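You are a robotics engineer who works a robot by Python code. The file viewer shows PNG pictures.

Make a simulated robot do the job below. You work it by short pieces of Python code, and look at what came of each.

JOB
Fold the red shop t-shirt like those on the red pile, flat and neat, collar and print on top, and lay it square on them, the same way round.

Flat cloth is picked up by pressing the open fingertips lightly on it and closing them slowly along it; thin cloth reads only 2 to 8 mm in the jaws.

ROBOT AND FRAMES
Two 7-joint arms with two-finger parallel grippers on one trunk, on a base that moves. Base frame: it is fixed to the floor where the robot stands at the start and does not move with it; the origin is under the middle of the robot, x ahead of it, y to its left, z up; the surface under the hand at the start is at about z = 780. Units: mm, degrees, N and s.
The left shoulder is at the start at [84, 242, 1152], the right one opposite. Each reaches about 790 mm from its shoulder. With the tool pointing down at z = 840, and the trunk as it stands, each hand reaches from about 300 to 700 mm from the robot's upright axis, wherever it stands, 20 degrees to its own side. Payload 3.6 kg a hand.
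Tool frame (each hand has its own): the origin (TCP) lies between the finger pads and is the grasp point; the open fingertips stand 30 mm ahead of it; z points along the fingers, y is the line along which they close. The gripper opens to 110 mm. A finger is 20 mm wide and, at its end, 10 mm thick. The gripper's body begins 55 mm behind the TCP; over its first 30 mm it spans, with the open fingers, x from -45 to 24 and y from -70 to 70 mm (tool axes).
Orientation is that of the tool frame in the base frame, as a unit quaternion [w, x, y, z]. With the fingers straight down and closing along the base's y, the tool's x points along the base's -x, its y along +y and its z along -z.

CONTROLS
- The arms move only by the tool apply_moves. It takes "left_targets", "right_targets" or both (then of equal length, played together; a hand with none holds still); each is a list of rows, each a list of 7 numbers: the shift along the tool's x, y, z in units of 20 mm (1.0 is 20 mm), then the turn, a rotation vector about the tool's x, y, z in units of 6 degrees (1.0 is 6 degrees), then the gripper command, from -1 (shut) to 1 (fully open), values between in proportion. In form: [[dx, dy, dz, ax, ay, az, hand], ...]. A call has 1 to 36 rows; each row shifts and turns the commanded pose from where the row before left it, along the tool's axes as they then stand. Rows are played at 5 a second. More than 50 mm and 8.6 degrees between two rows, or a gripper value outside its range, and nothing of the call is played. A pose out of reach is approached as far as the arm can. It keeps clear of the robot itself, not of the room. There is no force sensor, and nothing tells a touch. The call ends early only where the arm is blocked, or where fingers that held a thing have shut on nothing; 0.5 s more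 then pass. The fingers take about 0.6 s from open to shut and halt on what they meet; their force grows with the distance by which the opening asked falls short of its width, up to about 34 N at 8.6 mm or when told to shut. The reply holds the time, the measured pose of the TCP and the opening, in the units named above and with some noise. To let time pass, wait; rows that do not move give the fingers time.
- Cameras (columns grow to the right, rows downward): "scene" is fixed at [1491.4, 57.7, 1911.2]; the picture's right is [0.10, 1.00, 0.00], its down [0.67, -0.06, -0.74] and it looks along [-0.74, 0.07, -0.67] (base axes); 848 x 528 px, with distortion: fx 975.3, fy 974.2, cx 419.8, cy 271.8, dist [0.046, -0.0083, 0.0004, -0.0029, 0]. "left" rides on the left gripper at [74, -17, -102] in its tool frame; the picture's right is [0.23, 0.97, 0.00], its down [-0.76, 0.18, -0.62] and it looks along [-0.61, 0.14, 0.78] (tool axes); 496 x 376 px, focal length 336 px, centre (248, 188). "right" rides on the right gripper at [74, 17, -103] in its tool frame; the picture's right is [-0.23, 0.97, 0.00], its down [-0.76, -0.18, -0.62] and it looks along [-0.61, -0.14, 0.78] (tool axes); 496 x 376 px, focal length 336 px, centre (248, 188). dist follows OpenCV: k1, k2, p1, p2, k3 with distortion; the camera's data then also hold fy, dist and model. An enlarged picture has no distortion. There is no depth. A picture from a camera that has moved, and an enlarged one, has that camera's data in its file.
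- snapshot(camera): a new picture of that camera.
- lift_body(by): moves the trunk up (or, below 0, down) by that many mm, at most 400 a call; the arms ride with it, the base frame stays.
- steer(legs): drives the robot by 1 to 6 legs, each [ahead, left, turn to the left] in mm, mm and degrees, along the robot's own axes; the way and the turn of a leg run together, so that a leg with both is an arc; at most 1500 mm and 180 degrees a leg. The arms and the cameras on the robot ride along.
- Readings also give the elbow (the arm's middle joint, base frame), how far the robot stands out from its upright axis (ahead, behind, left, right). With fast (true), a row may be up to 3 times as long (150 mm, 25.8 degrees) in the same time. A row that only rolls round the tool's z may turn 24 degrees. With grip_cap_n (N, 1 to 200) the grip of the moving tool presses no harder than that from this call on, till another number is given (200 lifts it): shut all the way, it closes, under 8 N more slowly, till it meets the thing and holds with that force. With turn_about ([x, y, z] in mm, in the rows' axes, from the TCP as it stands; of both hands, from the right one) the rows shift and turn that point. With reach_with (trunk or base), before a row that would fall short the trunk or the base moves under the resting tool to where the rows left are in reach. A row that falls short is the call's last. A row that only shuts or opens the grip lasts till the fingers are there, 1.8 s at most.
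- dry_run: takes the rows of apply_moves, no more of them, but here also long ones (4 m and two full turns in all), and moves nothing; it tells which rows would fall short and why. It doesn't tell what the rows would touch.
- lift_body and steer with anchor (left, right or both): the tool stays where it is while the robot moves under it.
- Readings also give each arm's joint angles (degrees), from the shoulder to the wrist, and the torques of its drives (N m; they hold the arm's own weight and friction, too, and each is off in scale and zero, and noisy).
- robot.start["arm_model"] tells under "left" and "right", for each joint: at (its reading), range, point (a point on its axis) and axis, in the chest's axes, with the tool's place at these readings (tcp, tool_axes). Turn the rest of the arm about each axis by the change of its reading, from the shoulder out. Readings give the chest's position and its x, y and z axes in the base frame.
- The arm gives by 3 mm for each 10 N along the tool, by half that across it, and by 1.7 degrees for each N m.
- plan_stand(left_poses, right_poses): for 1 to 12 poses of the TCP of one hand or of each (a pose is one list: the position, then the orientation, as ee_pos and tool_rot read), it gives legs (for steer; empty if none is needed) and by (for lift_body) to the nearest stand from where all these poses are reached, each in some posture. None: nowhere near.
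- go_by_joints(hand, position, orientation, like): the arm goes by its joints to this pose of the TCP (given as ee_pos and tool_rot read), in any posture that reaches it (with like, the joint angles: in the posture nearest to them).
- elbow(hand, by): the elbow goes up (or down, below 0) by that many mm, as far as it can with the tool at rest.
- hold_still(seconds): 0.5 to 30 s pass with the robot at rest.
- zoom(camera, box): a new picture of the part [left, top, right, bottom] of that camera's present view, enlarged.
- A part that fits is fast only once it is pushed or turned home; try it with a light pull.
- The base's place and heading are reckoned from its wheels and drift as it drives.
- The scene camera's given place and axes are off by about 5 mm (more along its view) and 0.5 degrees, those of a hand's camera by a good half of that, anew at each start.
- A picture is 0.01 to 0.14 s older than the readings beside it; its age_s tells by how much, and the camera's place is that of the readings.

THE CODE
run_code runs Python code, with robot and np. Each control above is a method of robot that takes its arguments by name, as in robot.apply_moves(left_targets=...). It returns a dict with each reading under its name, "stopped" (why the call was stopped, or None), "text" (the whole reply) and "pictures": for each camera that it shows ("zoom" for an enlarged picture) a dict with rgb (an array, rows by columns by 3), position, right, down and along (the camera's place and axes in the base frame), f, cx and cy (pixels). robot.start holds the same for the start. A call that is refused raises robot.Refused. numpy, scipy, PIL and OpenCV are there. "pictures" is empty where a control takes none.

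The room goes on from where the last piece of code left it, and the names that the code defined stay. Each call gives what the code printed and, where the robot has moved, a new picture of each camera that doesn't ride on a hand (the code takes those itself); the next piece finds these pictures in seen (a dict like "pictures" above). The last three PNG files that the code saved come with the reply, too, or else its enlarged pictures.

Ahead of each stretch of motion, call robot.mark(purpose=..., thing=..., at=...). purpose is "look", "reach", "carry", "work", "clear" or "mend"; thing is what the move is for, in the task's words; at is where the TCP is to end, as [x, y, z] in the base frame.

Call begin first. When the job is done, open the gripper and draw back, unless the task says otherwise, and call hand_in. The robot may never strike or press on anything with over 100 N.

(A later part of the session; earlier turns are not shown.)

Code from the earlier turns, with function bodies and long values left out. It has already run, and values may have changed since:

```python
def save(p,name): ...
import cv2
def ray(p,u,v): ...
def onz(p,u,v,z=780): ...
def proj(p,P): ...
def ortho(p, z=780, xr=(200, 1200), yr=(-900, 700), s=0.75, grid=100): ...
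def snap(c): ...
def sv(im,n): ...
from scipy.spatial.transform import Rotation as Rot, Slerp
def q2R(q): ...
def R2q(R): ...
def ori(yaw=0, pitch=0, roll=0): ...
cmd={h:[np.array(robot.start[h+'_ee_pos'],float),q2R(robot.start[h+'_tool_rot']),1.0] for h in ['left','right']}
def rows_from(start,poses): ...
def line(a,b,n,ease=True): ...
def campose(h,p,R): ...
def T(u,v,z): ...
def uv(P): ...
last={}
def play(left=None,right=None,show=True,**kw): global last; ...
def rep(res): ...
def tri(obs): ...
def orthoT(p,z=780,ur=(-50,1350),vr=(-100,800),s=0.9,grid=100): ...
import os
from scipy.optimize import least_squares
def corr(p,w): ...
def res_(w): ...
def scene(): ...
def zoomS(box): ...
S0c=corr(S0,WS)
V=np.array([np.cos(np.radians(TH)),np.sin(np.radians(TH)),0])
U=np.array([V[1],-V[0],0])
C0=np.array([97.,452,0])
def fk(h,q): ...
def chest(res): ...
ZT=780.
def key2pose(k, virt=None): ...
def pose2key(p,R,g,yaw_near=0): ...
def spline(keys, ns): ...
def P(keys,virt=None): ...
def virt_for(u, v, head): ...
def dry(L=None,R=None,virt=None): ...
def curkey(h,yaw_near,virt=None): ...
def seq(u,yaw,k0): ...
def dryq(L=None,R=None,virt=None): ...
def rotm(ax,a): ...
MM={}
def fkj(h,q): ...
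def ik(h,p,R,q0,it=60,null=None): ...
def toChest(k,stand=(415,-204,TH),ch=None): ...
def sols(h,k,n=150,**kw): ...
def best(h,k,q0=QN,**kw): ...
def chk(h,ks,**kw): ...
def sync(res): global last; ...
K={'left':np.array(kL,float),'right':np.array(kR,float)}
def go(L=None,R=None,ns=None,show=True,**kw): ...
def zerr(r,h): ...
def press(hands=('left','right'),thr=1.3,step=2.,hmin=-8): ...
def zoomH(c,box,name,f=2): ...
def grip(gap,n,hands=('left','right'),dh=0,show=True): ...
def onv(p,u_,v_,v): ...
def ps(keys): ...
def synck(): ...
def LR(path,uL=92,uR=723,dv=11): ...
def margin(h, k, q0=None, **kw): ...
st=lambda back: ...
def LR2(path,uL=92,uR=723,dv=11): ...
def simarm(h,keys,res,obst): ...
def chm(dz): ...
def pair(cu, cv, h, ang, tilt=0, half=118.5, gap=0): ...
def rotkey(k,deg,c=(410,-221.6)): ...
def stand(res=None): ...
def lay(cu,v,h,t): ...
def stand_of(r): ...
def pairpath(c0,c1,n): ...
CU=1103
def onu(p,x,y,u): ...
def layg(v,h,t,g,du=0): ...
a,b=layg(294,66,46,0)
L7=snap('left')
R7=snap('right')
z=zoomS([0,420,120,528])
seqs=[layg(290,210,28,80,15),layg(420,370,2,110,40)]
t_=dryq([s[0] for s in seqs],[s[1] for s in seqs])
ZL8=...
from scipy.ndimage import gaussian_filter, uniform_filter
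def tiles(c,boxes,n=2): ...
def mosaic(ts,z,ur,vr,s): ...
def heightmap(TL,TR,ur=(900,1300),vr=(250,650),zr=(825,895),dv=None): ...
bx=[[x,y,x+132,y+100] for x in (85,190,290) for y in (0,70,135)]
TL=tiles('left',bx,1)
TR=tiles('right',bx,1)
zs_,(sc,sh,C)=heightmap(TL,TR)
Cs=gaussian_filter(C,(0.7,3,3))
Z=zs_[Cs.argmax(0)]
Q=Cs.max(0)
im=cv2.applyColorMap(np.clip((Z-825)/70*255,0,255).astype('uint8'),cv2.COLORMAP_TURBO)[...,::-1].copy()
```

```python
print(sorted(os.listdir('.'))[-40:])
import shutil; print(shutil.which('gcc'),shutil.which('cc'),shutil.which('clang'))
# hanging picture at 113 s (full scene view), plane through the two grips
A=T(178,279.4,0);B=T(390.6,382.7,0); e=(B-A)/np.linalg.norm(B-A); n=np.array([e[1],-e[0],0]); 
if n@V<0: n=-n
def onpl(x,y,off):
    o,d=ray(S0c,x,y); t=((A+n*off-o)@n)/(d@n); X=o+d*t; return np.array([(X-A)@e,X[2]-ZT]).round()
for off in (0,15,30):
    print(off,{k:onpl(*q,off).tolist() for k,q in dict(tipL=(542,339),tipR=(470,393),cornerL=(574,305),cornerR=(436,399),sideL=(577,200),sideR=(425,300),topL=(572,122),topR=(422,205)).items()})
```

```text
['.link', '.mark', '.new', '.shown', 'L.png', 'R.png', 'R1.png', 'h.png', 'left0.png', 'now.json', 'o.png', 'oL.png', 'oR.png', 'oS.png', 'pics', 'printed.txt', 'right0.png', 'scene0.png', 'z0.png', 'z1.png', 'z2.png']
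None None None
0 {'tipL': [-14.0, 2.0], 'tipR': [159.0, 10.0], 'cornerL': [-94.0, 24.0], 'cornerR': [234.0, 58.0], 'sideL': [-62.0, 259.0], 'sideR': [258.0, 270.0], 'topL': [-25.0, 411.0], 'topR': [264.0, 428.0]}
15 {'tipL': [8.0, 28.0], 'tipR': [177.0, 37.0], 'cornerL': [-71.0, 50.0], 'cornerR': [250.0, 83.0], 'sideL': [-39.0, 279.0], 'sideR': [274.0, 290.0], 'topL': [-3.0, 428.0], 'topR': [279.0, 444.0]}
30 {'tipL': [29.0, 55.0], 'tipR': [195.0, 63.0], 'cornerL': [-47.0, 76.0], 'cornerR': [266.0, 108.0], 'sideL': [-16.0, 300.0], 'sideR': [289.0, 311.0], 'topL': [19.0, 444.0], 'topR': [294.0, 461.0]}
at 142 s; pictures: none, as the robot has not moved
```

```python
kl_=(880,535,78,-90,40,-35,6);kr_=(1310,535,82,90,40,35,6)
for dz in (-5,-25):
    print(dz,margin('left',kl_,stand=stand(),ch=chm(dz)),margin('right',kr_,stand=stand(),ch=chm(dz)))
print(stand_of(robot.plan_stand(left_poses=ps([kl_]),right_poses=ps([kr_]))))
robot.mark(purpose='mend',thing='folded red t-shirt, shoulders standing past the pile',at=key2pose(kr_)[0].tolist())
r=robot.lift_body(by=-95); sync(r); synck(); print(r['stopped']); rep(r)
Lk=[(895,490,190,-90,24,-20,40),kl_];Rk=[(1300,490,194,90,24,20,40),kr_]
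t_=dryq(Lk,Rk);print(t_)
card2=np.array([T(925-160*t,130-15*t,890) for t in np.linspace(0,1,17)])
print([o[2] for o in simarm('left',spline([K['left']]+[np.array(k,float) for k in Lk],[5,6]),last,card2)])
if 'every row' in t_:
    r=go(Lk,Rk,[6,8]); print(uv(r['left_elbow']))
    L9=snap('left');R9=snap('right')
    sv(cv2.resize(np.asarray(L9['rgb'])[:280],None,fx=2,fy=2,interpolation=cv2.INTER_CUBIC),'L.png');sv(cv2.resize(np.asarray(R9['rgb'])[:280],None,fx=2,fy=2,interpolation=cv2.INTER_CUBIC),'R.png')
```

```text
-5 (60, array([ 68.,  46., -67.,  84.,  86., -40., -55.]), array([ 288.,  449., 1029.])) (39, array([  73.,   28.,  -50.,   41.,  118.,  -68., -101.]), array([ 346., -368., 1029.]))
-25 (56, array([ 70.,  49., -66.,  88.,  86., -43., -51.]), array([ 292.,  458., 1016.])) (46, array([ 74.,  32., -51.,  50., 118., -68., -95.]), array([ 346., -387., 1012.]))
([988.0, -159.0], 6.2, -300.0)
None
left pos [ 733.6 -362.8 1086.6] uv [ 945.3  418.9 1086.6] err [0. 0. 0.] 0.0 gap 107.5 J [117.7, 22.8, -88.7, 77.4, 144.2, -123.8, 16.4]
right pos [ 810.4 -670.2 1090.4] uv [1262.2  418.5 1090.4] err [0. 0. 0.] 0.0 gap 107.8 J [114.7, 27.0, -84.7, 67.0, 142.1, -129.5, -9.9]
clock 143.5 base [183.4, -545.3, 6.2] chest [254.9, -536.8, 1136.2] [0.9744, 0.1098, -0.1964]
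every row is in reach
[274, 270, 262, 251, 242, 233, 224, 216, 208, 203, 202]
left pos [ 810.4 -258.7  875.2] uv [863.1 518.8 875.2] err [-0.4 -0.4 -1.6] 0.5 gap 6.8 J [65.8, 46.6, -61.6, 87.4, 84.4, -45.7, -51.2]
right pos [ 922.6 -708.1  878.9] uv [1326.3  518.1  878.9] err [-1.3  0.6 -1.9] 0.5 gap 8.3 J [70.8, 30.9, -46.4, 49.9, 113.8, -69.2, -94.2]
clock 146.8 base [183.4, -545.3, 6.2] chest [255.8, -536.7, 1136.1] [0.9742, 0.1098, -0.1973]
[ 579.43394671  188.72716127 1008.        ]
at 147 s; pictures: scene, L.png, R.png
```

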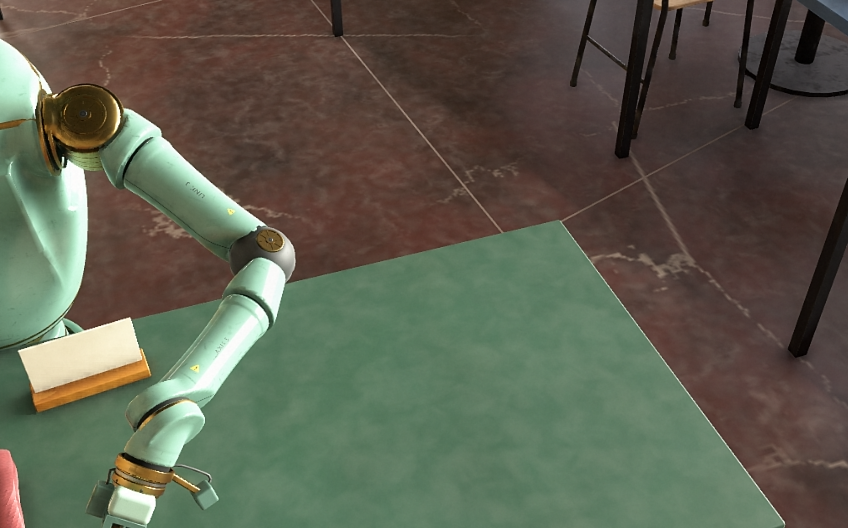

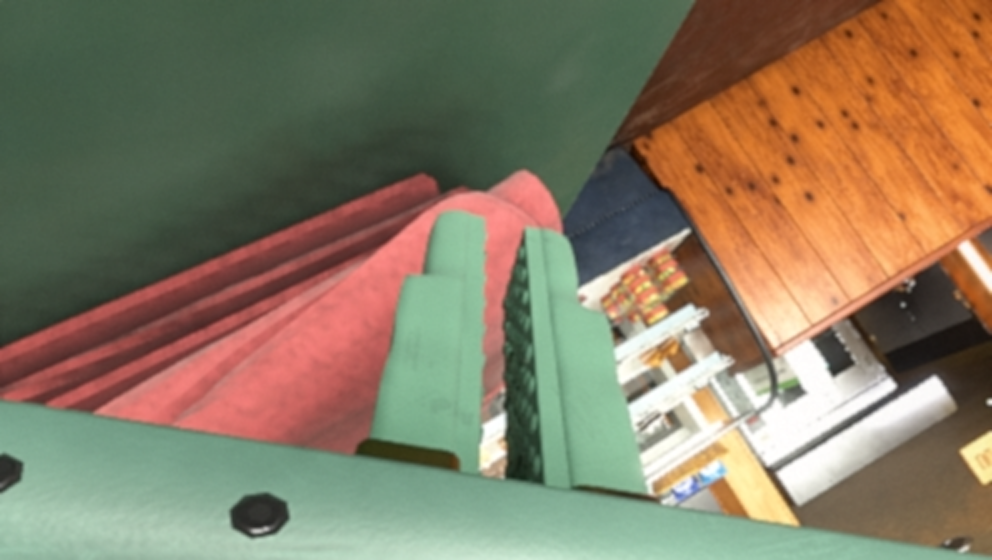

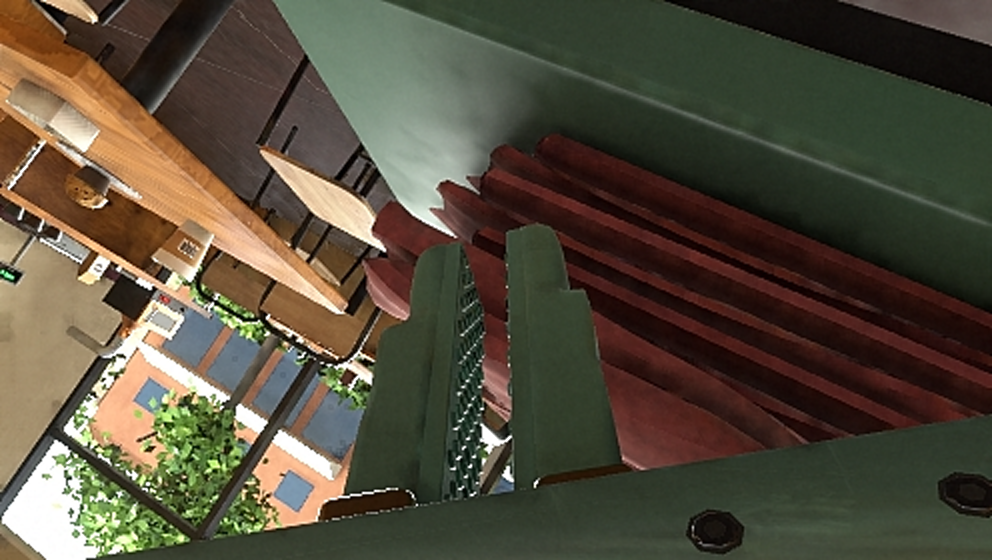

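```python
def side(p,u,vr=(330,660),zr=(770,900),s=3.4):
    H=int((zr[1]-zr[0])*s);W=int((vr[1]-vr[0])*s)
    zs=zr[1]-(np.arange(H)+.5)/s; vs=vr[0]+(np.arange(W)+.5)/s
    Zz,Vv=np.meshgrid(zs,vs,indexing='ij'); Pw=C0+u*U+Vv[...,None]*V+Zz[...,None]*np.array([0,0,1.])
    q=np.nan_to_num(proj(p,Pw),nan=-1e4).astype('float32')
    im=cv2.remap(np.asarray(p['rgb']).astype('uint8'),q[...,0],q[...,1],cv2.INTER_CUBIC)
    for z in range(780,zr[1],20): r_=int((zr[1]-z)*s); cv2.line(im,(0,r_),(25,r_),(255,255,0),1); cv2.putText(im,str(z),(28,r_+4),0,.4,(255,255,0),1)
    for v in range(350,vr[1],50): c=int((v-vr[0])*s); cv2.line(im,(c,0),(c,15),(255,255,0),1); cv2.putText(im,str(v),(c+2,12),0,.4,(255,255,0),1)
    return im
ZL9=robot.zoom(camera='left',box=[0,30,320,270])['pictures']['zoom'];ZR9=robot.zoom(camera='right',box=[170,20,496,265])['pictures']['zoom']
br=lambda im:(255*(im/255.)**.6).astype('uint8')
sv(np.vstack([side(ZL9,950),br(side(ZR9,1250))]),'s.png')
print(uv(L9['position']).round(),uv(R9['position']).round())
print('L upper corner',tri([(L9,527/2,172/2),(ZL8,858/2,62/2)]))
```

```text
[745. 478. 897.] [1446.  477.  900.]
L upper corner (array([ 899.32250865, -311.63067971,  815.4784019 ]), [6.0, 6.0])
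at 147 s; pictures: s.png
```

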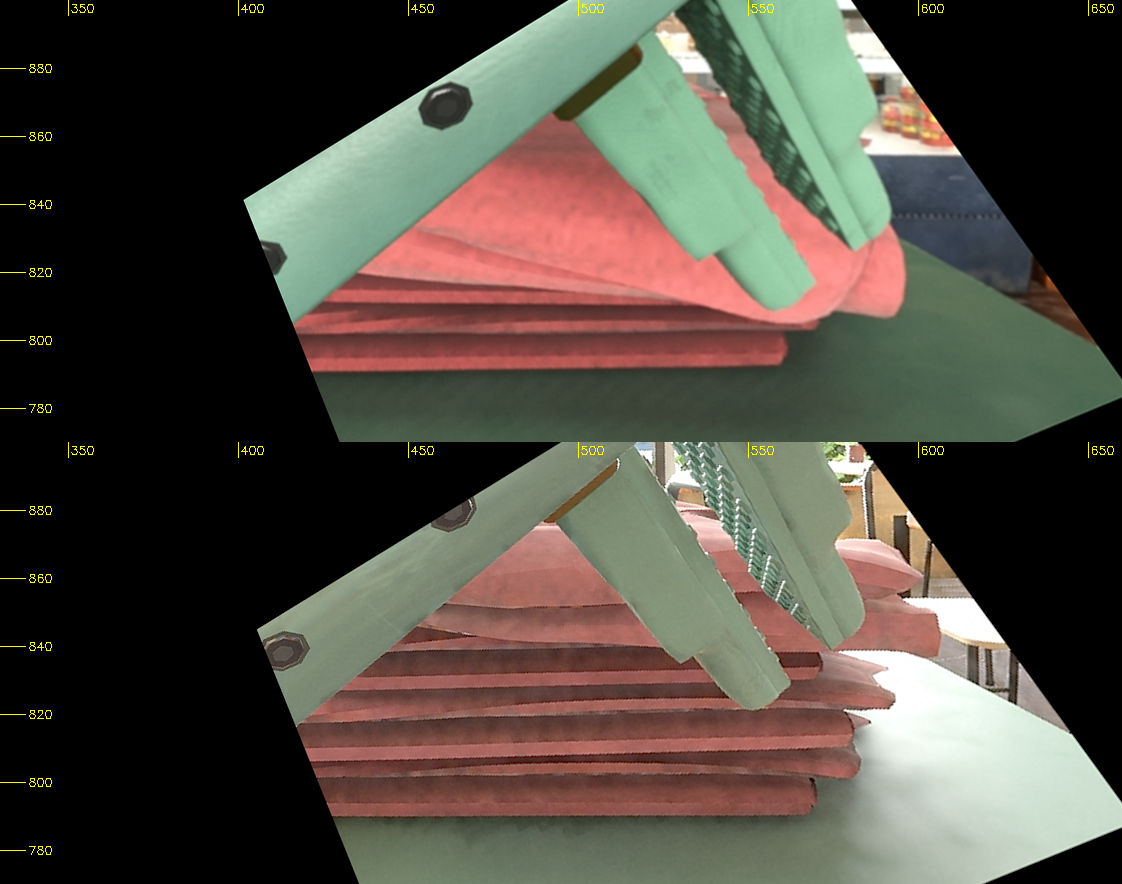

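```python
VP=545
Lk=[(892,VP,46,-90,26,-12,0),(917,VP,47,-90,25,-10,0),(934,VP,62,-90,25,-10,0),(960,VP,64,-90,25,-10,0)]
Rk=[(1296,VP,70,90,26,12,0),(1280,VP,68,90,25,10,0),(1264,VP,68,90,25,10,0),(1240,VP,68,90,25,10,0)]
t_=dryq(Lk,Rk);print(t_)
def views(tag=''):
    a=snap('left');b=snap('right')
    sv(cv2.resize(np.asarray(a['rgb'])[:280],None,fx=2,fy=2,interpolation=cv2.INTER_CUBIC),'L.png');sv(br(cv2.resize(np.asarray(b['rgb'])[:280],None,fx=2,fy=2,interpolation=cv2.INTER_CUBIC)),'R.png')
    return a,b
if 'every row' in t_:
    robot.mark(purpose='mend',thing='folded red t-shirt, tuck the shoulder edges in',at=key2pose(Rk[-1])[0].tolist())
    r=go(Lk,Rk,[6,4,4,6]); print(r['left_joint torques'],r['right_joint torques'])
    La,Ra=views()
```

```text
every row is in reach
left pos [ 845.  -338.3  870.7] uv [948.7 532.9 870.7] err [-1.1  6.  -0.1] 1.3 gap 0.0 J [82.6, 22.6, -74.8, 70.6, 80.1, -82.4, -12.7]
right pos [ 918.3 -635.8  874.1] uv [1255.1  531.6  874.1] err [ 1.5 -9.8 -0.7] 1.6 gap 0.0 J [83.5, 21.0, -69.5, 53.7, 88.7, -76.6, -48.2]
clock 151.1 base [183.4, -545.3, 6.2] chest [254.9, -537.3, 1136.6] [0.9745, 0.1098, -0.1959]
[22.63, -7.37, 8.87, 7.19, 2.3, 4.4, 0.08] [13.11, -10.22, 3.49, 14.21, 3.02, 3.08, 0.21]
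at 151 s; pictures: scene, L.png, R.png
```

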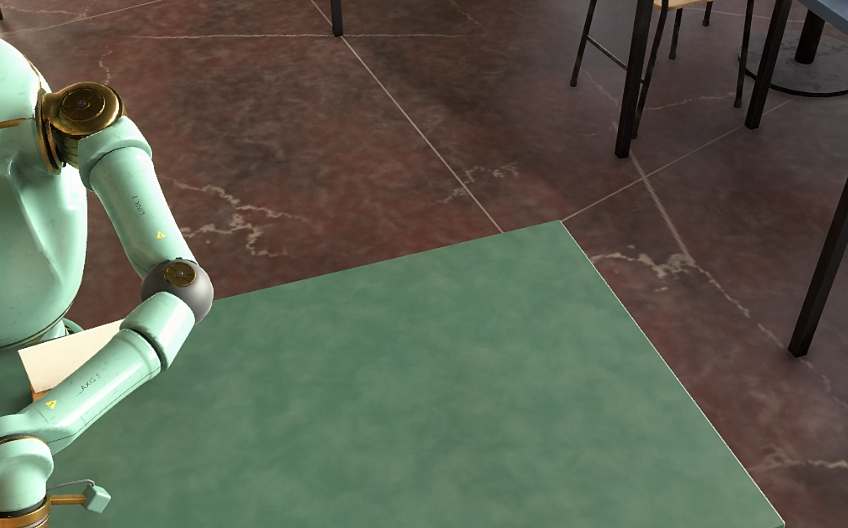

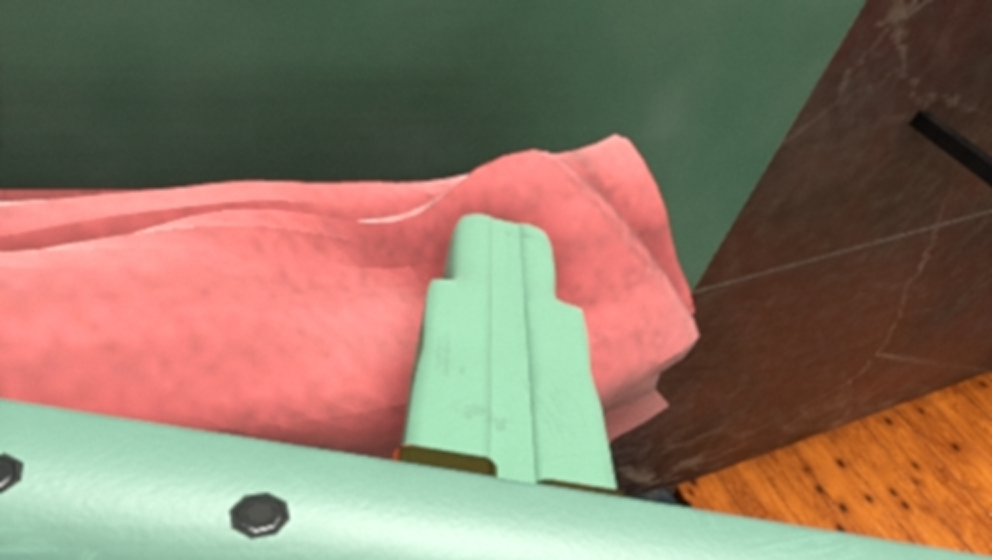

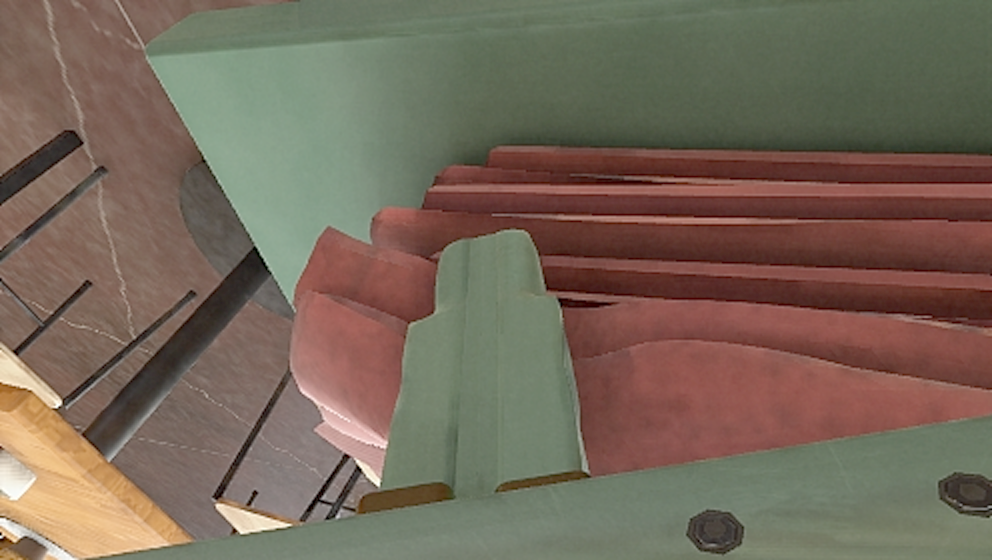

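```python
r=go([(925,VP,64,-90,25,-10,0)],[(1268,VP,68,90,25,10,0)],[5]); print(r['left_joint torques'],r['right_joint torques'])
Lb,Rb=views()
ZLb=robot.zoom(camera='left',box=[100,10,400,240])['pictures']['zoom'];ZRb=robot.zoom(camera='right',box=[110,30,410,258])['pictures']['zoom']
sv(np.vstack([side(Lb,950),br(side(Rb,1245))]),'s.png')
```

```text
left pos [ 837.4 -310.9  869.2] uv [920.3 532.2 869.2] err [-0.1 -0.5 -1.6] 0.4 gap 0.0 J [81.3, 27.5, -73.5, 74.2, 81.0, -81.0, -15.2]
right pos [ 922.7 -653.1  872.4] uv [1273.   531.6  872.4] err [-0.9  0.  -2.4] 0.3 gap 0.0 J [82.9, 22.7, -67.7, 52.6, 90.8, -76.1, -52.6]
clock 152.6 base [183.4, -545.3, 6.2] chest [255.8, -536.7, 1136.5] [0.9742, 0.1098, -0.1969]
[22.69, 0.46, 8.73, 2.69, -0.32, 0.24, -0.04] [15.17, 0.89, 3.6, 3.64, 0.09, 0.43, 0.04]
at 153 s; pictures: scene, L.png, R.png, s.png
```

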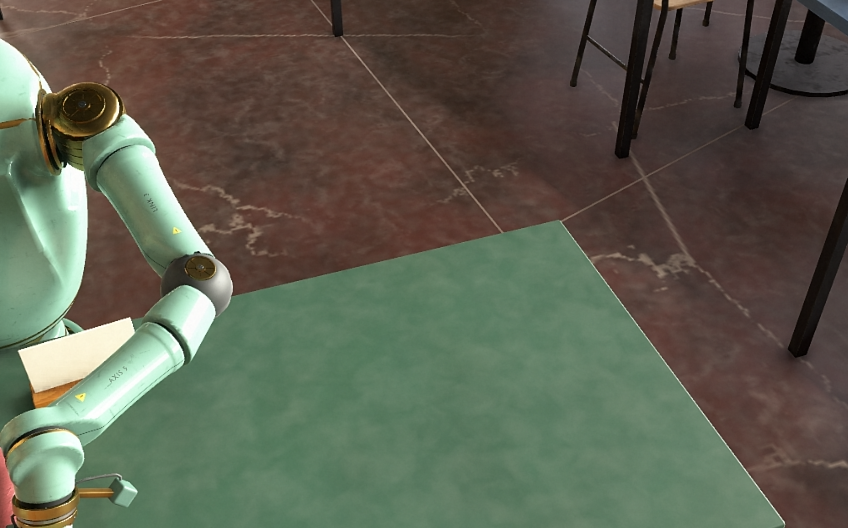

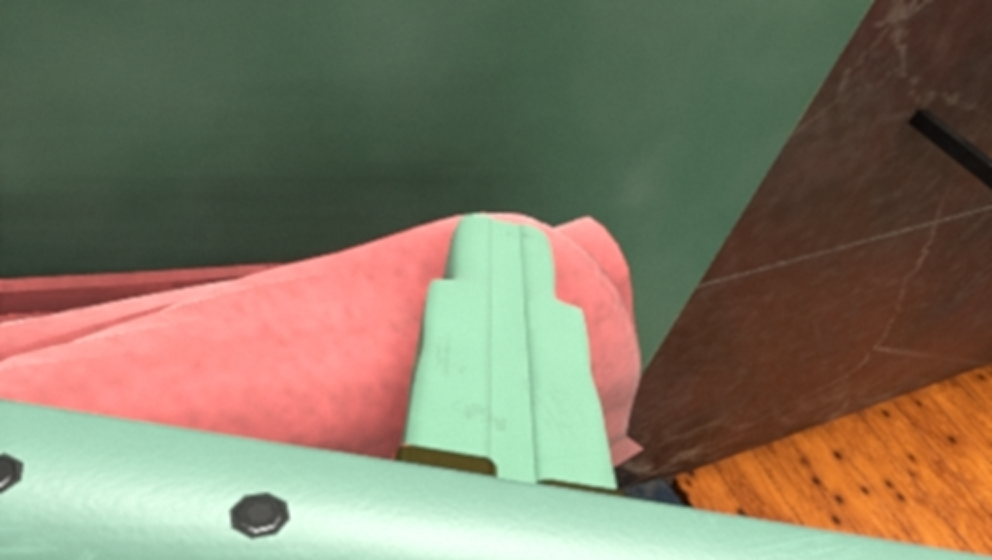

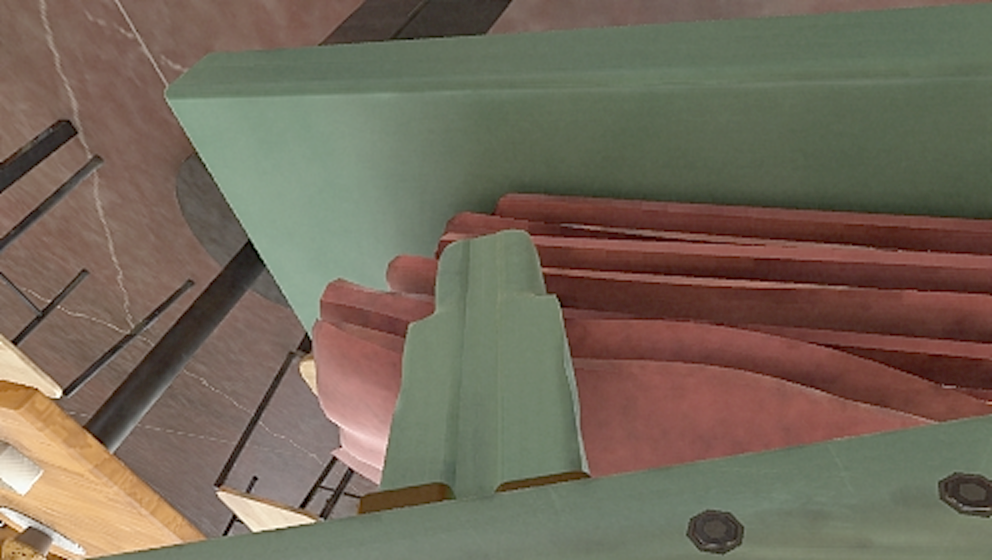

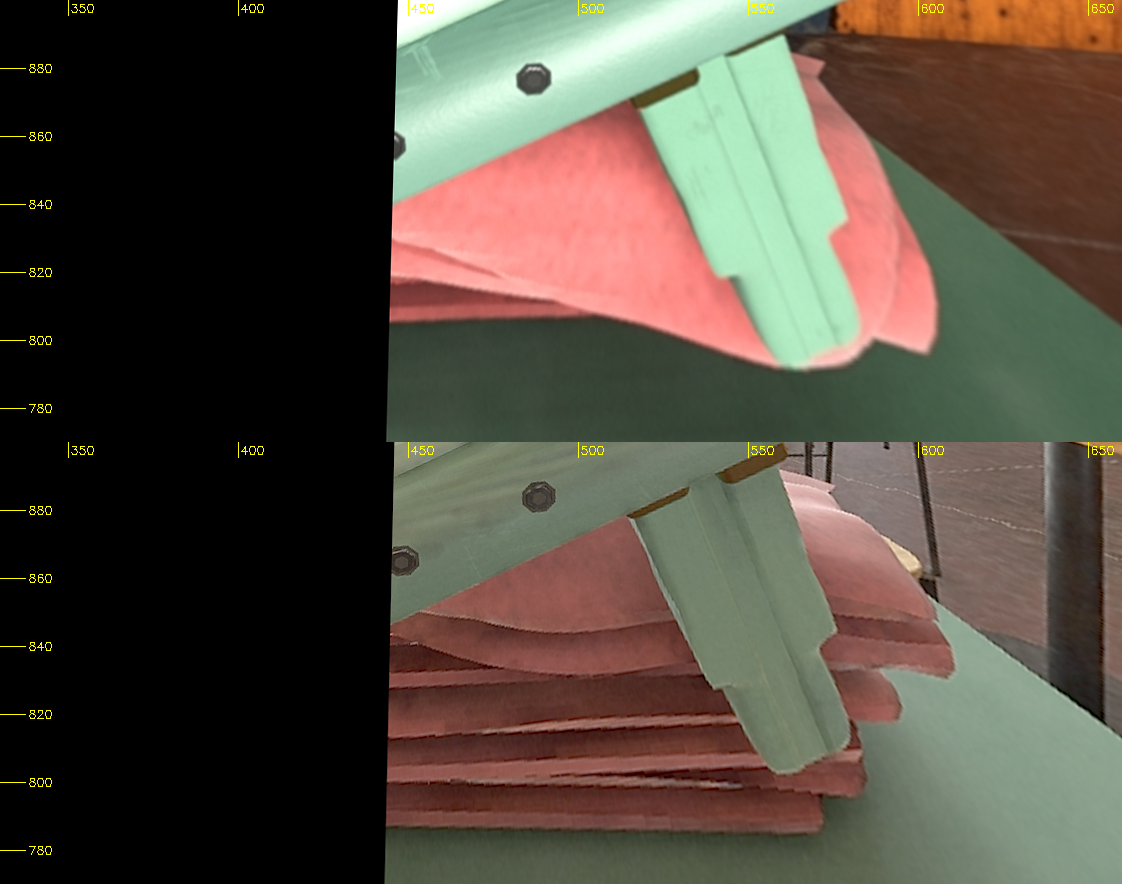

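```python
ZU=np.array([0,0,1.])
def hpose(h,k):
    # k=(u,v,z,yaw,pitch,roll,gap): centre of the inner fingertip; tool points inward along u
    u,v,z,yw,pt,rl,gap=k; s=1 if h=='left' else -1
    yw,pt,rl=np.radians([yw,pt,rl])
    hz=s*np.cos(yw)*U+np.sin(yw)*V; zt=np.cos(pt)*hz-np.sin(pt)*ZU
    up_=np.sin(pt)*hz+np.cos(pt)*ZU; far=-s*np.sin(yw)*U+np.cos(yw)*V
    xt=np.cos(rl)*up_+np.sin(rl)*far; yt=np.cross(zt,xt)
    R=Rot.from_matrix(np.stack([xt,yt,zt],1))
    p=T(u,v,z)-R.apply([0,-s*(max(gap,6)/2+5),30])
    return [p,R,float(np.clip(gap/55-1,-1,1))]
def marginP(h,pose,stand_,ch,q0):
    p,R,g=pose; Rb=Rot.from_euler('z',stand_[2],degrees=True)
    p=Rb.inv().apply(p-T(stand_[0],stand_[1],0)); R=(Rb.inv()*R).as_matrix(); c,CR=ch; rg=MM[h][5]
    def null(q):
        lo=q-rg[:,0];hi=rg[:,1]-q
        return 6*(np.exp(-np.clip(lo,-10,200)/15)-np.exp(-np.clip(hi,-10,200)/15))
    q,e,ps_=ik(h,CR.T@(p-c),CR.T@R,q0,it=60,null=null)
    mg=min((q-rg[:,0]).min(),(rg[:,1]-q).min())
    return (round(mg) if e<1 else -99),q,uv(T(stand_[0],stand_[1],0)+Rb.apply(c+CR@ps_[3])).round()
def mirror(k,cu=1096): k=list(k);k[0]=2*cu-k[0];return k
seqL=[(900,420,930,15,50,140,50),(920,325,860,0,15,90,60),(1030,325,850,0,10,90,60),(1030,322,853,0,8,0,60),(1030,290,853,0,5,0,0),(1030,400,1050,0,0,70,0),(1030,450,1220,10,0,90,0),(1030,615,1200,25,0,90,0),(1030,450,1010,8,0,70,0),(1030,285,856,0,5,10,0)]
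for st_ in (stand(),(1000,-150,14),(1000,-150,18)):
    print(st_)
    for h in ('left','right'):
        q=np.array(last[h+'_joint angles'])
        for k in seqL:
            k=k if h=='left' else mirror(k); mg,q,el=marginP(h,hpose(h,k),st_,chm(-20),q); print('  ',h,k,mg,q.round(),el)
```

```text
(np.float64(988.3016978617902), np.float64(-159.1603091335981), 6.2)
   left (900, 420, 930, 15, 50, 140, 50) 48 [ 78.  48. -60.  96. 115. -79. -45.] [ 576.  204. 1053.]
   left (920, 325, 860, 0, 15, 90, 60) 33 [  27.   43.  -21.  107.  131.  -72. -137.] [570.  79. 911.]
   left (1030, 325, 850, 0, 10, 90, 60) 37 [  30.   26.  -26.  103.  117.  -67. -135.] [655.  93. 866.]
   left (1030, 322, 853, 0, 8, 0, 60) -37 [  17.  -20.   16.  106.  112. -132. -209.] [867.   6. 839.]
   left (1030, 290, 853, 0, 5, 0, 0) -31 [  20.  -29.   27.  105.  119. -149. -203.] [909.  10. 858.]
   left (1030, 400, 1050, 0, 0, 70, 0) 28 [  46.    5.   -2.   97.  119.  -98. -129.] [766. 165. 891.]
   left (1030, 450, 1220, 10, 0, 90, 0) 37 [ 72.  14. -14.  92. 111. -80. -94.] [ 730.  249. 1004.]
   left (1030, 615, 1200, 25, 0, 90, 0) 31 [  86.    8.  -15.   51.  103.  -66. -121.] [ 770.  272. 1075.]
   left (1030, 450, 1010, 8, 0, 70, 0) 28 [  46.   12.  -11.   89.  116.  -77. -144.] [729. 168. 895.]
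   left (1030, 285, 856, 0, 5, 10, 0) -24 [  17.  -25.   21.  106.  117. -139. -196.] [888.  -0. 847.]
   right [1292, 420, 930, 15, 50, 140, 50] 33 [  80.   36.  -50.   63.  131. -104.  -70.] [1440.  127. 1053.]
   right [1272, 325, 860, 0, 15, 90, 60] 10 [  44.   31.  -11.   72.  154. -125. -127.] [1420.   43.  919.]
   right [1162, 325, 850, 0, 10, 90, 60] 24 [  38.   19.  -10.   81.  140. -115. -128.] [1356.   40.  877.]
   right [1162, 322, 853, 0, 8, 0, 60] -10 [  32.   -3.   20.   85.  156. -168. -182.] [1250.   31.  848.]
   right [1162, 290, 853, 0, 5, 0, 0] -11 [  31.   -4.   21.   84.  158. -168. -183.] [1249.   26.  846.]
   right [1162, 400, 1050, 0, 0, 70, 0] 18 [  59.   10.   -0.   70.  146. -124. -128.] [1326.  136.  946.]
   right [1162, 450, 1220, 10, 0, 90, 0] 29 [  81.   11.   -5.   64.  135. -108. -102.] [1338.  185. 1053.]
   right [1162, 615, 1200, 25, 0, 90, 0] -99 [ 107.    2.    6.    4.  107.  -88. -145.] [1294.  206. 1150.]
   right [1162, 450, 1010, 8, 0, 70, 0] -40 [ 107.    2.  -18.  -38.  149. -128. -186.] [1283.  203. 1187.]
   right [1162, 285, 856, 0, 5, 10, 0] -95 [  95.   -5.  -31.  -64.  162. -150. -267.] [1240.  211. 1120.]
(1000, -150, 14)
   left (900, 420, 930, 15, 50, 140, 50) 48 [ 80.  37. -61.  89. 116. -82. -47.] [ 591.  193. 1048.]
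   left (920, 325, 860, 0, 15, 90, 60) 34 [  35.   35.  -28.  101.  130.  -78. -134.] [590.  70. 900.]
   left (1030, 325, 850, 0, 10, 90, 60) 37 [  35.   19.  -32.   97.  117.  -72. -135.] [671.  83. 866.]
   left (1030, 322, 853, 0, 8, 0, 60) -39 [  18.  -19.    8.  101.  111. -129. -211.] [858.   4. 841.]
   left (1030, 290, 853, 0, 5, 0, 0) -37 [  18.  -25.   15.  100.  114. -138. -209.] [885.   3. 851.]
   left (1030, 400, 1050, 0, 0, 70, 0) 25 [  50.    2.  -12.   90.  120.  -93. -134.] [752. 158. 905.]
   left (1030, 450, 1220, 10, 0, 90, 0) 33 [  76.   10.  -23.   85.  115.  -75. -101.] [ 716.  232. 1023.]
   left (1030, 615, 1200, 25, 0, 90, 0) 22 [  93.   -1.  -21.   35.  112.  -64. -132.] [ 775.  254. 1114.]
   left (1030, 450, 1010, 8, 0, 70, 0) 24 [  51.    7.  -19.   82.  118.  -77. -148.] [730. 161. 910.]
   left (1030, 285, 856, 0, 5, 10, 0) -28 [  17.  -23.   11.  102.  114. -134. -200.] [875.  -4. 845.]
   right [1292, 420, 930, 15, 50, 140, 50] 31 [ 74.  53. -50.  78. 133. -97. -67.] [1478.  132. 1053.]
   right [1272, 325, 860, 0, 15, 90, 60] 9 [  29.   40.   -1.   84.  155. -118. -129.] [1442.   40.  912.]
   right [1162, 325, 850, 0, 10, 90, 60] 23 [  26.   25.   -2.   93.  141. -110. -128.] [1373.   41.  865.]
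   right [1162, 322, 853, 0, 8, 0, 60] -9 [  24.   -1.   26.   95.  159. -165. -181.] [1252.   32.  832.]
   right [1162, 290, 853, 0, 5, 0, 0] -9 [  23.   -1.   27.   94.  161. -165. -181.] [1250.   28.  830.]
   right [1162, 400, 1050, 0, 0, 70, 0] 16 [  50.   17.    6.   85.  148. -120. -124.] [1339.  148.  917.]
   right [1162, 450, 1220, 10, 0, 90, 0] 28 [  74.   21.   -1.   79.  136. -105.  -95.] [1353.  212. 1020.]
   right [1162, 615, 1200, 25, 0, 90, 0] 23 [  97.   11.    4.   25.  110.  -93. -131.] [1303.  248. 1135.]
   right [1162, 450, 1010, 8, 0, 70, 0] 28 [  51.   13.    9.   76.  136. -116. -135.] [1317.  154.  914.]
   right [1162, 285, 856, 0, 5, 10, 0] -4 [  21.    0.   25.   96.  157. -159. -176.] [1257.   20.  829.]
(1000, -150, 18)
   left (900, 420, 930, 15, 50, 140, 50) 48 [ 82.  30. -62.  84. 116. -84. -49.] [ 600.  185. 1047.]
   left (920, 325, 860, 0, 15, 90, 60) 34 [  39.   30.  -31.   97.  130.  -81. -133.] [600.  66. 897.]
   left (1030, 325, 850, 0, 10, 90, 60) 37 [  38.   15.  -35.   93.  118.  -74. -135.] [679.  78. 868.]
   left (1030, 322, 853, 0, 8, 0, 60) -42 [  20.  -18.    2.   97.  109. -124. -214.] [844.   2. 842.]
   left (1030, 290, 853, 0, 5, 0, 0) -42 [  19.  -22.    7.   96.  111. -130. -214.] [864.  -2. 848.]
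   left (1030, 400, 1050, 0, 0, 70, 0) 24 [  53.    1.  -17.   85.  121.  -91. -137.] [743. 153. 917.]
   left (1030, 450, 1220, 10, 0, 90, 0) 30 [  79.    7.  -28.   79.  118.  -72. -105.] [ 709.  220. 1038.]
   left (1030, 615, 1200, 25, 0, 90, 0) -99 [ 102.  -10.  -15.   15.  114.  -66. -144.] [ 796.  231. 1180.]
   left (1030, 450, 1010, 8, 0, 70, 0) 22 [  54.    2.  -21.   76.  118.  -78. -150.] [735. 155. 920.]
   left (1030, 285, 856, 0, 5, 10, 0) -31 [  18.  -21.    5.   98.  111. -129. -203.] [859.  -7. 845.]
   right [1292, 420, 930, 15, 50, 140, 50] 29 [ 71.  61. -48.  83. 135. -94. -68.] [1485.  132. 1060.]
   right [1272, 325, 860, 0, 15, 90, 60] 7 [  22.   43.    6.   87.  157. -117. -130.] [1444.   40.  913.]
   right [1162, 325, 850, 0, 10, 90, 60] 22 [  21.   27.    4.   96.  142. -110. -127.] [1374.   42.  863.]
   right [1162, 322, 853, 0, 8, 0, 60] -9 [  21.    1.   30.   98.  161. -164. -181.] [1252.   33.  828.]
   right [1162, 290, 853, 0, 5, 0, 0] -9 [  20.    1.   31.   97.  163. -164. -181.] [1250.   28.  826.]
   right [1162, 400, 1050, 0, 0, 70, 0] 15 [  46.   21.   10.   89.  149. -119. -123.] [1341.  152.  910.]
   right [1162, 450, 1220, 10, 0, 90, 0] 27 [  71.   26.    2.   84.  137. -105.  -93.] [1355.  221. 1012.]
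   right [1162, 615, 1200, 25, 0, 90, 0] 38 [  89.   16.    4.   40.  112.  -95. -122.] [1302.  262. 1097.]
   right [1162, 450, 1010, 8, 0, 70, 0] 26 [  47.   17.   12.   81.  138. -115. -133.] [1318.  157.  905.]
   right [1162, 285, 856, 0, 5, 10, 0] -4 [  18.    2.   29.   99.  159. -158. -176.] [1257.   21.  825.]
at 153 s; pictures: none, as the robot has not moved
```

```python
def chestM(pos,x):
    x=np.array(x);x/=np.linalg.norm(x); y=np.cross([0,0,1],x);y/=np.linalg.norm(y); return np.array(pos),np.stack([x,y,np.cross(x,y)],1)
poses_=[chestM([64.4,.2,1155.1],[.9841,0,-.1778]),chestM([44.9,13.6,1155.2],[.9537,.2428,-.1777]),chestM([16.8,19.5,1231],[.8394,.532,-.1113])]
pix=[(316,219),(336,210),(357,162)]
s_=least_squares(lambda X:np.concatenate([proj(S0c,c+R@X)-p for (c,R),p in zip(poses_,pix)]),[100,0,-300]); print('plate',s_.x.round(),s_.fun.round(1))
X=s_.x
for dz in (-20,-60,-100,-146,-225):
    c,R=chm(dz); print(dz,(c+R@X).round())
def hpose(h,k):
    # k=(u,v,z,yaw,pitch,roll,gap): centre of the lower (inner) fingertip; tool points inward; camera on the near side; roll>0 tips the upper finger toward the robot
    u,v,z,yw,pt,rl,gap=k; s=1 if h=='left' else -1
    yw,pt,rl=np.radians([yw,pt,rl])
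    hz=s*np.cos(yw)*U+np.sin(yw)*V; zt=np.cos(pt)*hz-np.sin(pt)*ZU
    up_=np.sin(pt)*hz+np.cos(pt)*ZU; far=-s*np.sin(yw)*U+np.cos(yw)*V
    xt=-np.cos(rl)*far-np.sin(rl)*up_; yt=np.cross(zt,xt)
    R=Rot.from_matrix(np.stack([xt,yt,zt],1))
    p=T(u,v,z)-R.apply([0,s*(max(gap,4)/2+5),30])
    return [p,R,float(np.clip(gap/55-1,-1,1))]
print(uv(hpose('left',(1000,300,850,0,0,0,50))[0]),uv(hpose('right',(1200,300,850,0,0,0,50))[0]))
seqL=[(900,420,930,15,50,50,50),(920,325,860,0,15,0,50),(1030,325,850,0,10,0,50),(1030,350,990,0,0,30,0),(1030,450,1200,10,0,0,0),(1030,620,1200,25,0,0,0),(1030,620,1160,25,0,0,0),(1030,450,1010,8,0,20,0),(1030,285,856,0,8,35,0)]
for st_,dz in (((990,-155,14),-20),((990,-155,14),-80),((990,-159,12),-120)):
    print(st_,dz)
    for h in ('left','right'):
        q=np.array(last[h+'_joint angles'])
        for k in seqL:
            k=k if h=='left' else mirror(k); mg,q,el=marginP(h,hpose(h,k),st_,chm(dz),q); print('  ',h,k,mg,q.round(),el)
```

```text
plate [ 140.    2. -275.] [-0.  -0.  -0.  -0.2  0.1  0.2]
-20 [153.   2. 837.]
-60 [156.   2. 794.]
-100 [158.   2. 751.]
-146 [160.   2. 703.]
-225 [162.   2. 622.]
[970. 300. 880.] [1230.  300.  880.]
(990, -155, 14) -20
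   left (900, 420, 930, 15, 50, 50, 50) 44 [ 79.  39. -63. 100. 111. -79.  41.] [ 571.  180. 1046.]
   left (920, 325, 860, 0, 15, 0, 50) 28 [ 43.  42. -42. 100. 136. -66.  37.] [557.  83. 932.]
   left (1030, 325, 850, 0, 10, 0, 50) 41 [ 42.  25. -45.  95. 123. -59.  37.] [634. 103. 892.]
   left (1030, 350, 990, 0, 0, 30, 0) 37 [ 46.  21. -34.  99. 127. -65.  18.] [654. 123. 898.]
   left (1030, 450, 1200, 10, 0, 0, 0) 40 [ 80.  19. -39.  84. 124. -58.  68.] [ 664.  225. 1044.]
   left (1030, 620, 1200, 25, 0, 0, 0) 18 [100.  -3. -27.  20. 122. -63.  38.] [ 781.  248. 1149.]
   left (1030, 620, 1160, 25, 0, 0, 0) 21 [ 93.  -2. -26.  27. 121. -62.  37.] [ 774.  248. 1113.]
   left (1030, 450, 1010, 8, 0, 20, 0) 36 [ 56.  13. -30.  80. 124. -67.  26.] [694. 168. 927.]
   left (1030, 285, 856, 0, 8, 35, 0) 42 [ 28.  21. -34. 102. 117. -66.   4.] [650.  44. 854.]
   right [1292, 420, 930, 15, 50, 50, 50] 29 [ 74.  62. -56.  90. 135. -89.  13.] [1496.   92. 1068.]
   right [1272, 325, 860, 0, 15, 0, 50] 6 [  31.   44.   -7.   80.  158. -115.   45.] [1447.   38.  927.]
   right [1162, 325, 850, 0, 10, 0, 50] 21 [  28.   29.   -6.   90.  143. -106.   47.] [1383.   39.  877.]
   right [1162, 350, 990, 0, 0, 30, 0] 13 [  36.   24.    3.   92.  151. -112.   34.] [1362.   80.  886.]
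   right [1162, 450, 1200, 10, 0, 0, 0] 24 [  72.   25.   -5.   78.  140. -101.   78.] [1362.  196. 1015.]
   right [1162, 620, 1200, 25, 0, 0, 0] -99 [100.  11.   6.  18. 109. -94.  45.] [1299.  236. 1189.]
   right [1162, 620, 1160, 25, 0, 0, 0] -99 [100.  11.   8.  11. 108. -93.  37.] [1299.  241. 1150.]
   right [1162, 450, 1010, 8, 0, 20, 0] 27 [  52.   14.    9.   73.  137. -118.   45.] [1310.  153.  920.]
   right [1162, 285, 856, 0, 8, 35, 0] 20 [  18.   23.    5.   96.  144. -116.   17.] [1355.   -4.  849.]
(990, -155, 14) -80
   left (900, 420, 930, 15, 50, 50, 50) 38 [ 90.  42. -62. 106. 117. -84.  50.] [ 561.  206. 1016.]
   left (920, 325, 860, 0, 15, 0, 50) 29 [ 51.  48. -43. 112. 135. -61.  46.] [530. 108. 900.]
   left (1030, 325, 850, 0, 10, 0, 50) 36 [ 52.  32. -49. 108. 119. -52.  49.] [604. 140. 857.]
   left (1030, 350, 990, 0, 0, 30, 0) 35 [ 56.  26. -37. 109. 124. -57.  28.] [628. 164. 864.]
   left (1030, 450, 1200, 10, 0, 0, 0) 40 [ 93.  22. -42.  87. 124. -56.  78.] [ 652.  256. 1024.]
   left (1030, 620, 1200, 25, 0, 0, 0) 25 [105.   2. -36.  37. 121. -59.  54.] [ 753.  274. 1089.]
   left (1030, 620, 1160, 25, 0, 0, 0) 27 [ 99.   4. -36.  43. 120. -57.  53.] [ 744.  275. 1055.]
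   left (1030, 450, 1010, 8, 0, 20, 0) 42 [ 65.  19. -35.  91. 122. -59.  36.] [664. 203. 890.]
   left (1030, 285, 856, 0, 8, 35, 0) 29 [ 37.  29. -39. 115. 112. -58.  16.] [616.  84. 814.]
   right [1292, 420, 930, 15, 50, 50, 50] 23 [ 85.  66. -55.  97. 141. -94.  22.] [1508.  105. 1033.]
   right [1272, 325, 860, 0, 15, 0, 50] 2 [  31.   51.   -2.   93.  162. -110.   52.] [1473.   42.  886.]
   right [1162, 325, 850, 0, 10, 0, 50] 18 [  30.   35.   -4.  103.  146. -101.   56.] [1409.   52.  828.]
   right [1162, 350, 990, 0, 0, 30, 0] 12 [  42.   28.    4.  103.  152. -106.   43.] [1379.  106.  835.]
   right [1162, 450, 1200, 10, 0, 0, 0] 23 [ 82.  28.  -7.  81. 141. -99.  86.] [1374.  227.  984.]
   right [1162, 620, 1200, 25, 0, 0, 0] 25 [106.  14.  -4.  27. 116. -94.  56.] [1305.  264. 1100.]
   right [1162, 620, 1160, 25, 0, 0, 0] 34 [ 98.  14.  -3.  36. 116. -93.  56.] [1307.  265. 1057.]
   right [1162, 450, 1010, 8, 0, 20, 0] 24 [  56.   20.    4.   85.  140. -108.   51.] [1343.  172.  867.]
   right [1162, 285, 856, 0, 8, 35, 0] 17 [  19.   28.    7.  109.  147. -109.   24.] [1382.    7.  799.]
(990, -159, 12) -120
   left (900, 420, 930, 15, 50, 50, 50) 34 [ 97.  46. -60. 110. 123. -88.  56.] [557. 225. 998.]
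   left (920, 325, 860, 0, 15, 0, 50) 25 [ 55.  55. -40. 119. 136. -57.  51.] [515. 125. 885.]
   left (1030, 325, 850, 0, 10, 0, 50) 28 [ 58.  38. -49. 116. 116. -47.  58.] [587. 169. 840.]
   left (1030, 350, 990, 0, 0, 30, 0) 28 [ 62.  31. -37. 116. 122. -53.  36.] [614. 195. 846.]
   left (1030, 450, 1200, 10, 0, 0, 0) 40 [101.  25. -42.  89. 124. -56.  84.] [ 649.  277. 1010.]
   left (1030, 620, 1200, 25, 0, 0, 0) 30 [110.   7. -38.  44. 119. -59.  63.] [ 742.  294. 1060.]
   left (1030, 620, 1160, 25, 0, 0, 0) 32 [104.   9. -38.  51. 117. -56.  62.] [ 731.  295. 1025.]
   left (1030, 450, 1010, 8, 0, 20, 0) 44 [ 70.  24. -35.  98. 120. -56.  45.] [650. 230. 867.]
   left (1030, 285, 856, 0, 8, 35, 0) 20 [ 42.  34. -38. 124. 109. -54.  25.] [599. 115. 791.]
   right [1292, 420, 930, 15, 50, 50, 50] 20 [  94.   63.  -55.   96.  144. -100.   28.] [1510.  116. 1004.]
   right [1272, 325, 860, 0, 15, 0, 50] 1 [  39.   52.   -4.   97.  163. -109.   58.] [1483.   50.  856.]
   right [1162, 325, 850, 0, 10, 0, 50] 18 [ 37.  36.  -5. 108. 146. -99.  62.] [1421.   66.  797.]
   right [1162, 350, 990, 0, 0, 30, 0] 13 [  50.   27.    2.  105.  151. -104.   49.] [1387.  127.  807.]
   right [1162, 450, 1200, 10, 0, 0, 0] 24 [  92.   25.   -9.   78.  140. -100.   90.] [1375.  240.  974.]
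   right [1162, 620, 1200, 25, 0, 0, 0] 10 [120.  10.  -4.  12. 115. -94.  52.] [1302.  257. 1119.]
   right [1162, 620, 1160, 25, 0, 0, 0] 30 [106.  11.  -4.  32. 115. -93.  59.] [1308.  269. 1047.]
   right [1162, 450, 1010, 8, 0, 20, 0] 25 [  63.   19.    2.   87.  139. -107.   57.] [1349.  189.  841.]
   right [1162, 285, 856, 0, 8, 35, 0] 17 [  26.   29.    5.  115.  147. -107.   31.] [1394.   22.  764.]
at 153 s; pictures: none, as the robot has not moved
```

```python
def pspline(poses,ns):
    idx=spline([np.array([i,*p[0],p[2]]) for i,p in enumerate(poses)],ns)
    sl=Slerp(np.arange(len(poses)),Rot.concatenate([p[1] for p in poses]))
    return [[x[1:4],sl(np.clip(x[0],0,len(poses)-1)),float(np.clip(x[4],-1,1))] for x in idx]
def dryP(L=None,R=None):
    a={}
    if L is not None: a['left_targets']=rows_from(cmd['left'],L)
    if R is not None: a['right_targets']=rows_from(cmd['right'],R)
    return robot.dry_run(**a)['text'].replace('; with reach_with the robot looks for a place from which the rows are in reach','').replace(' (1 is at the shoulder)','')
def simP(h,poses,res=None,obst=None):
    res=res or last; c,CR=chest(res); q=np.array(res[h+'_joint angles']); out=[]
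    for p,R,g in poses:
        q,e,ps_=ik(h,CR.T@(p-c),CR.T@R.as_matrix(),q)
        W=ps_@CR.T+c; t=np.linspace(0,1,20)[:,None]
        seg=np.vstack([W[1]*(1-t)+W[3]*t,W[3]*(1-t)+W[5]*t,W[5]*(1-t)+p*t,[p+R.apply([85,0,-113])]])
        out.append((uv(W[3]).round().tolist(),round(np.linalg.norm(seg[:,None]-obst[None],axis=2).min()),q.round().tolist()))
    return out
Lk=[(900,535,80,-90,25,-14,10),(975,470,150,-90,22,-25,40)];Rk=[(1300,535,84,90,25,14,10),(1390,420,154,90,22,25,40)]
t_=dryq(Lk,Rk);print(t_)
if 'every row' in t_:
    robot.mark(purpose='mend',thing='folded red t-shirt, reach the ends of its cross fold',at=hpose('right',(1275,325,856,0,12,0,50))[0].tolist())
    Lk=[(903,535,85,-90,25,-14,10),(930,470,160,-90,22,-25,44)]
    r=go(Lk,Rk,[4,6])
    r=robot.lift_body(by=30); sync(r); print(r['stopped'])
    r=robot.steer(legs=[[0,0,7.5]]); sync(r); synck(); print(r['stopped']); rep(r); print(stand(),uv(r['left_elbow']),uv(r['right_elbow']))
    Lc,Rc=views()
```

```text
every row is in reach
left pos [ 767.1 -326.7  963.9] uv [918.5 460.2 963.9] err [ 0.7 -1.  -1.3] 0.2 gap 42.5 J [83.6, 41.6, -66.7, 98.0, 97.3, -83.4, -10.6]
right pos [ 835.3 -808.   957.6] uv [1401.9  409.1  957.6] err [-0.9  0.6 -1.6] 0.6 gap 41.0 J [79.6, 54.2, -57.6, 76.7, 122.9, -91.2, -58.3]
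clock 155.4 base [183.4, -545.3, 6.2] chest [256.0, -536.7, 1136.0] [0.9741, 0.1097, -0.1975]
None
None
left pos [ 732.1 -250.6  993.8] uv [836.2 444.8 993.8] err [0. 0. 0.] 0.0 gap 42.5 J [80.3, 39.7, -64.0, 95.1, 97.1, -85.0, -12.3]
right pos [ 865.3 -719.2  987.7] uv [1323.1  459.8  987.7] err [0. 0. 0.] 0.0 gap 41.0 J [71.7, 48.3, -43.6, 72.9, 118.3, -100.5, -55.9]
clock 157.5 base [182.0, -542.7, 14.5] chest [243.9, -530.4, 1166.2] [0.956, 0.2411, -0.1672]
(np.float64(985.4389696055496), np.float64(-159.8847309243531), 14.5) [ 567.11432303  168.0040613  1090.        ] [1449.10038883  128.65346121 1077.        ]
at 158 s; pictures: scene, L.png, R.png
```

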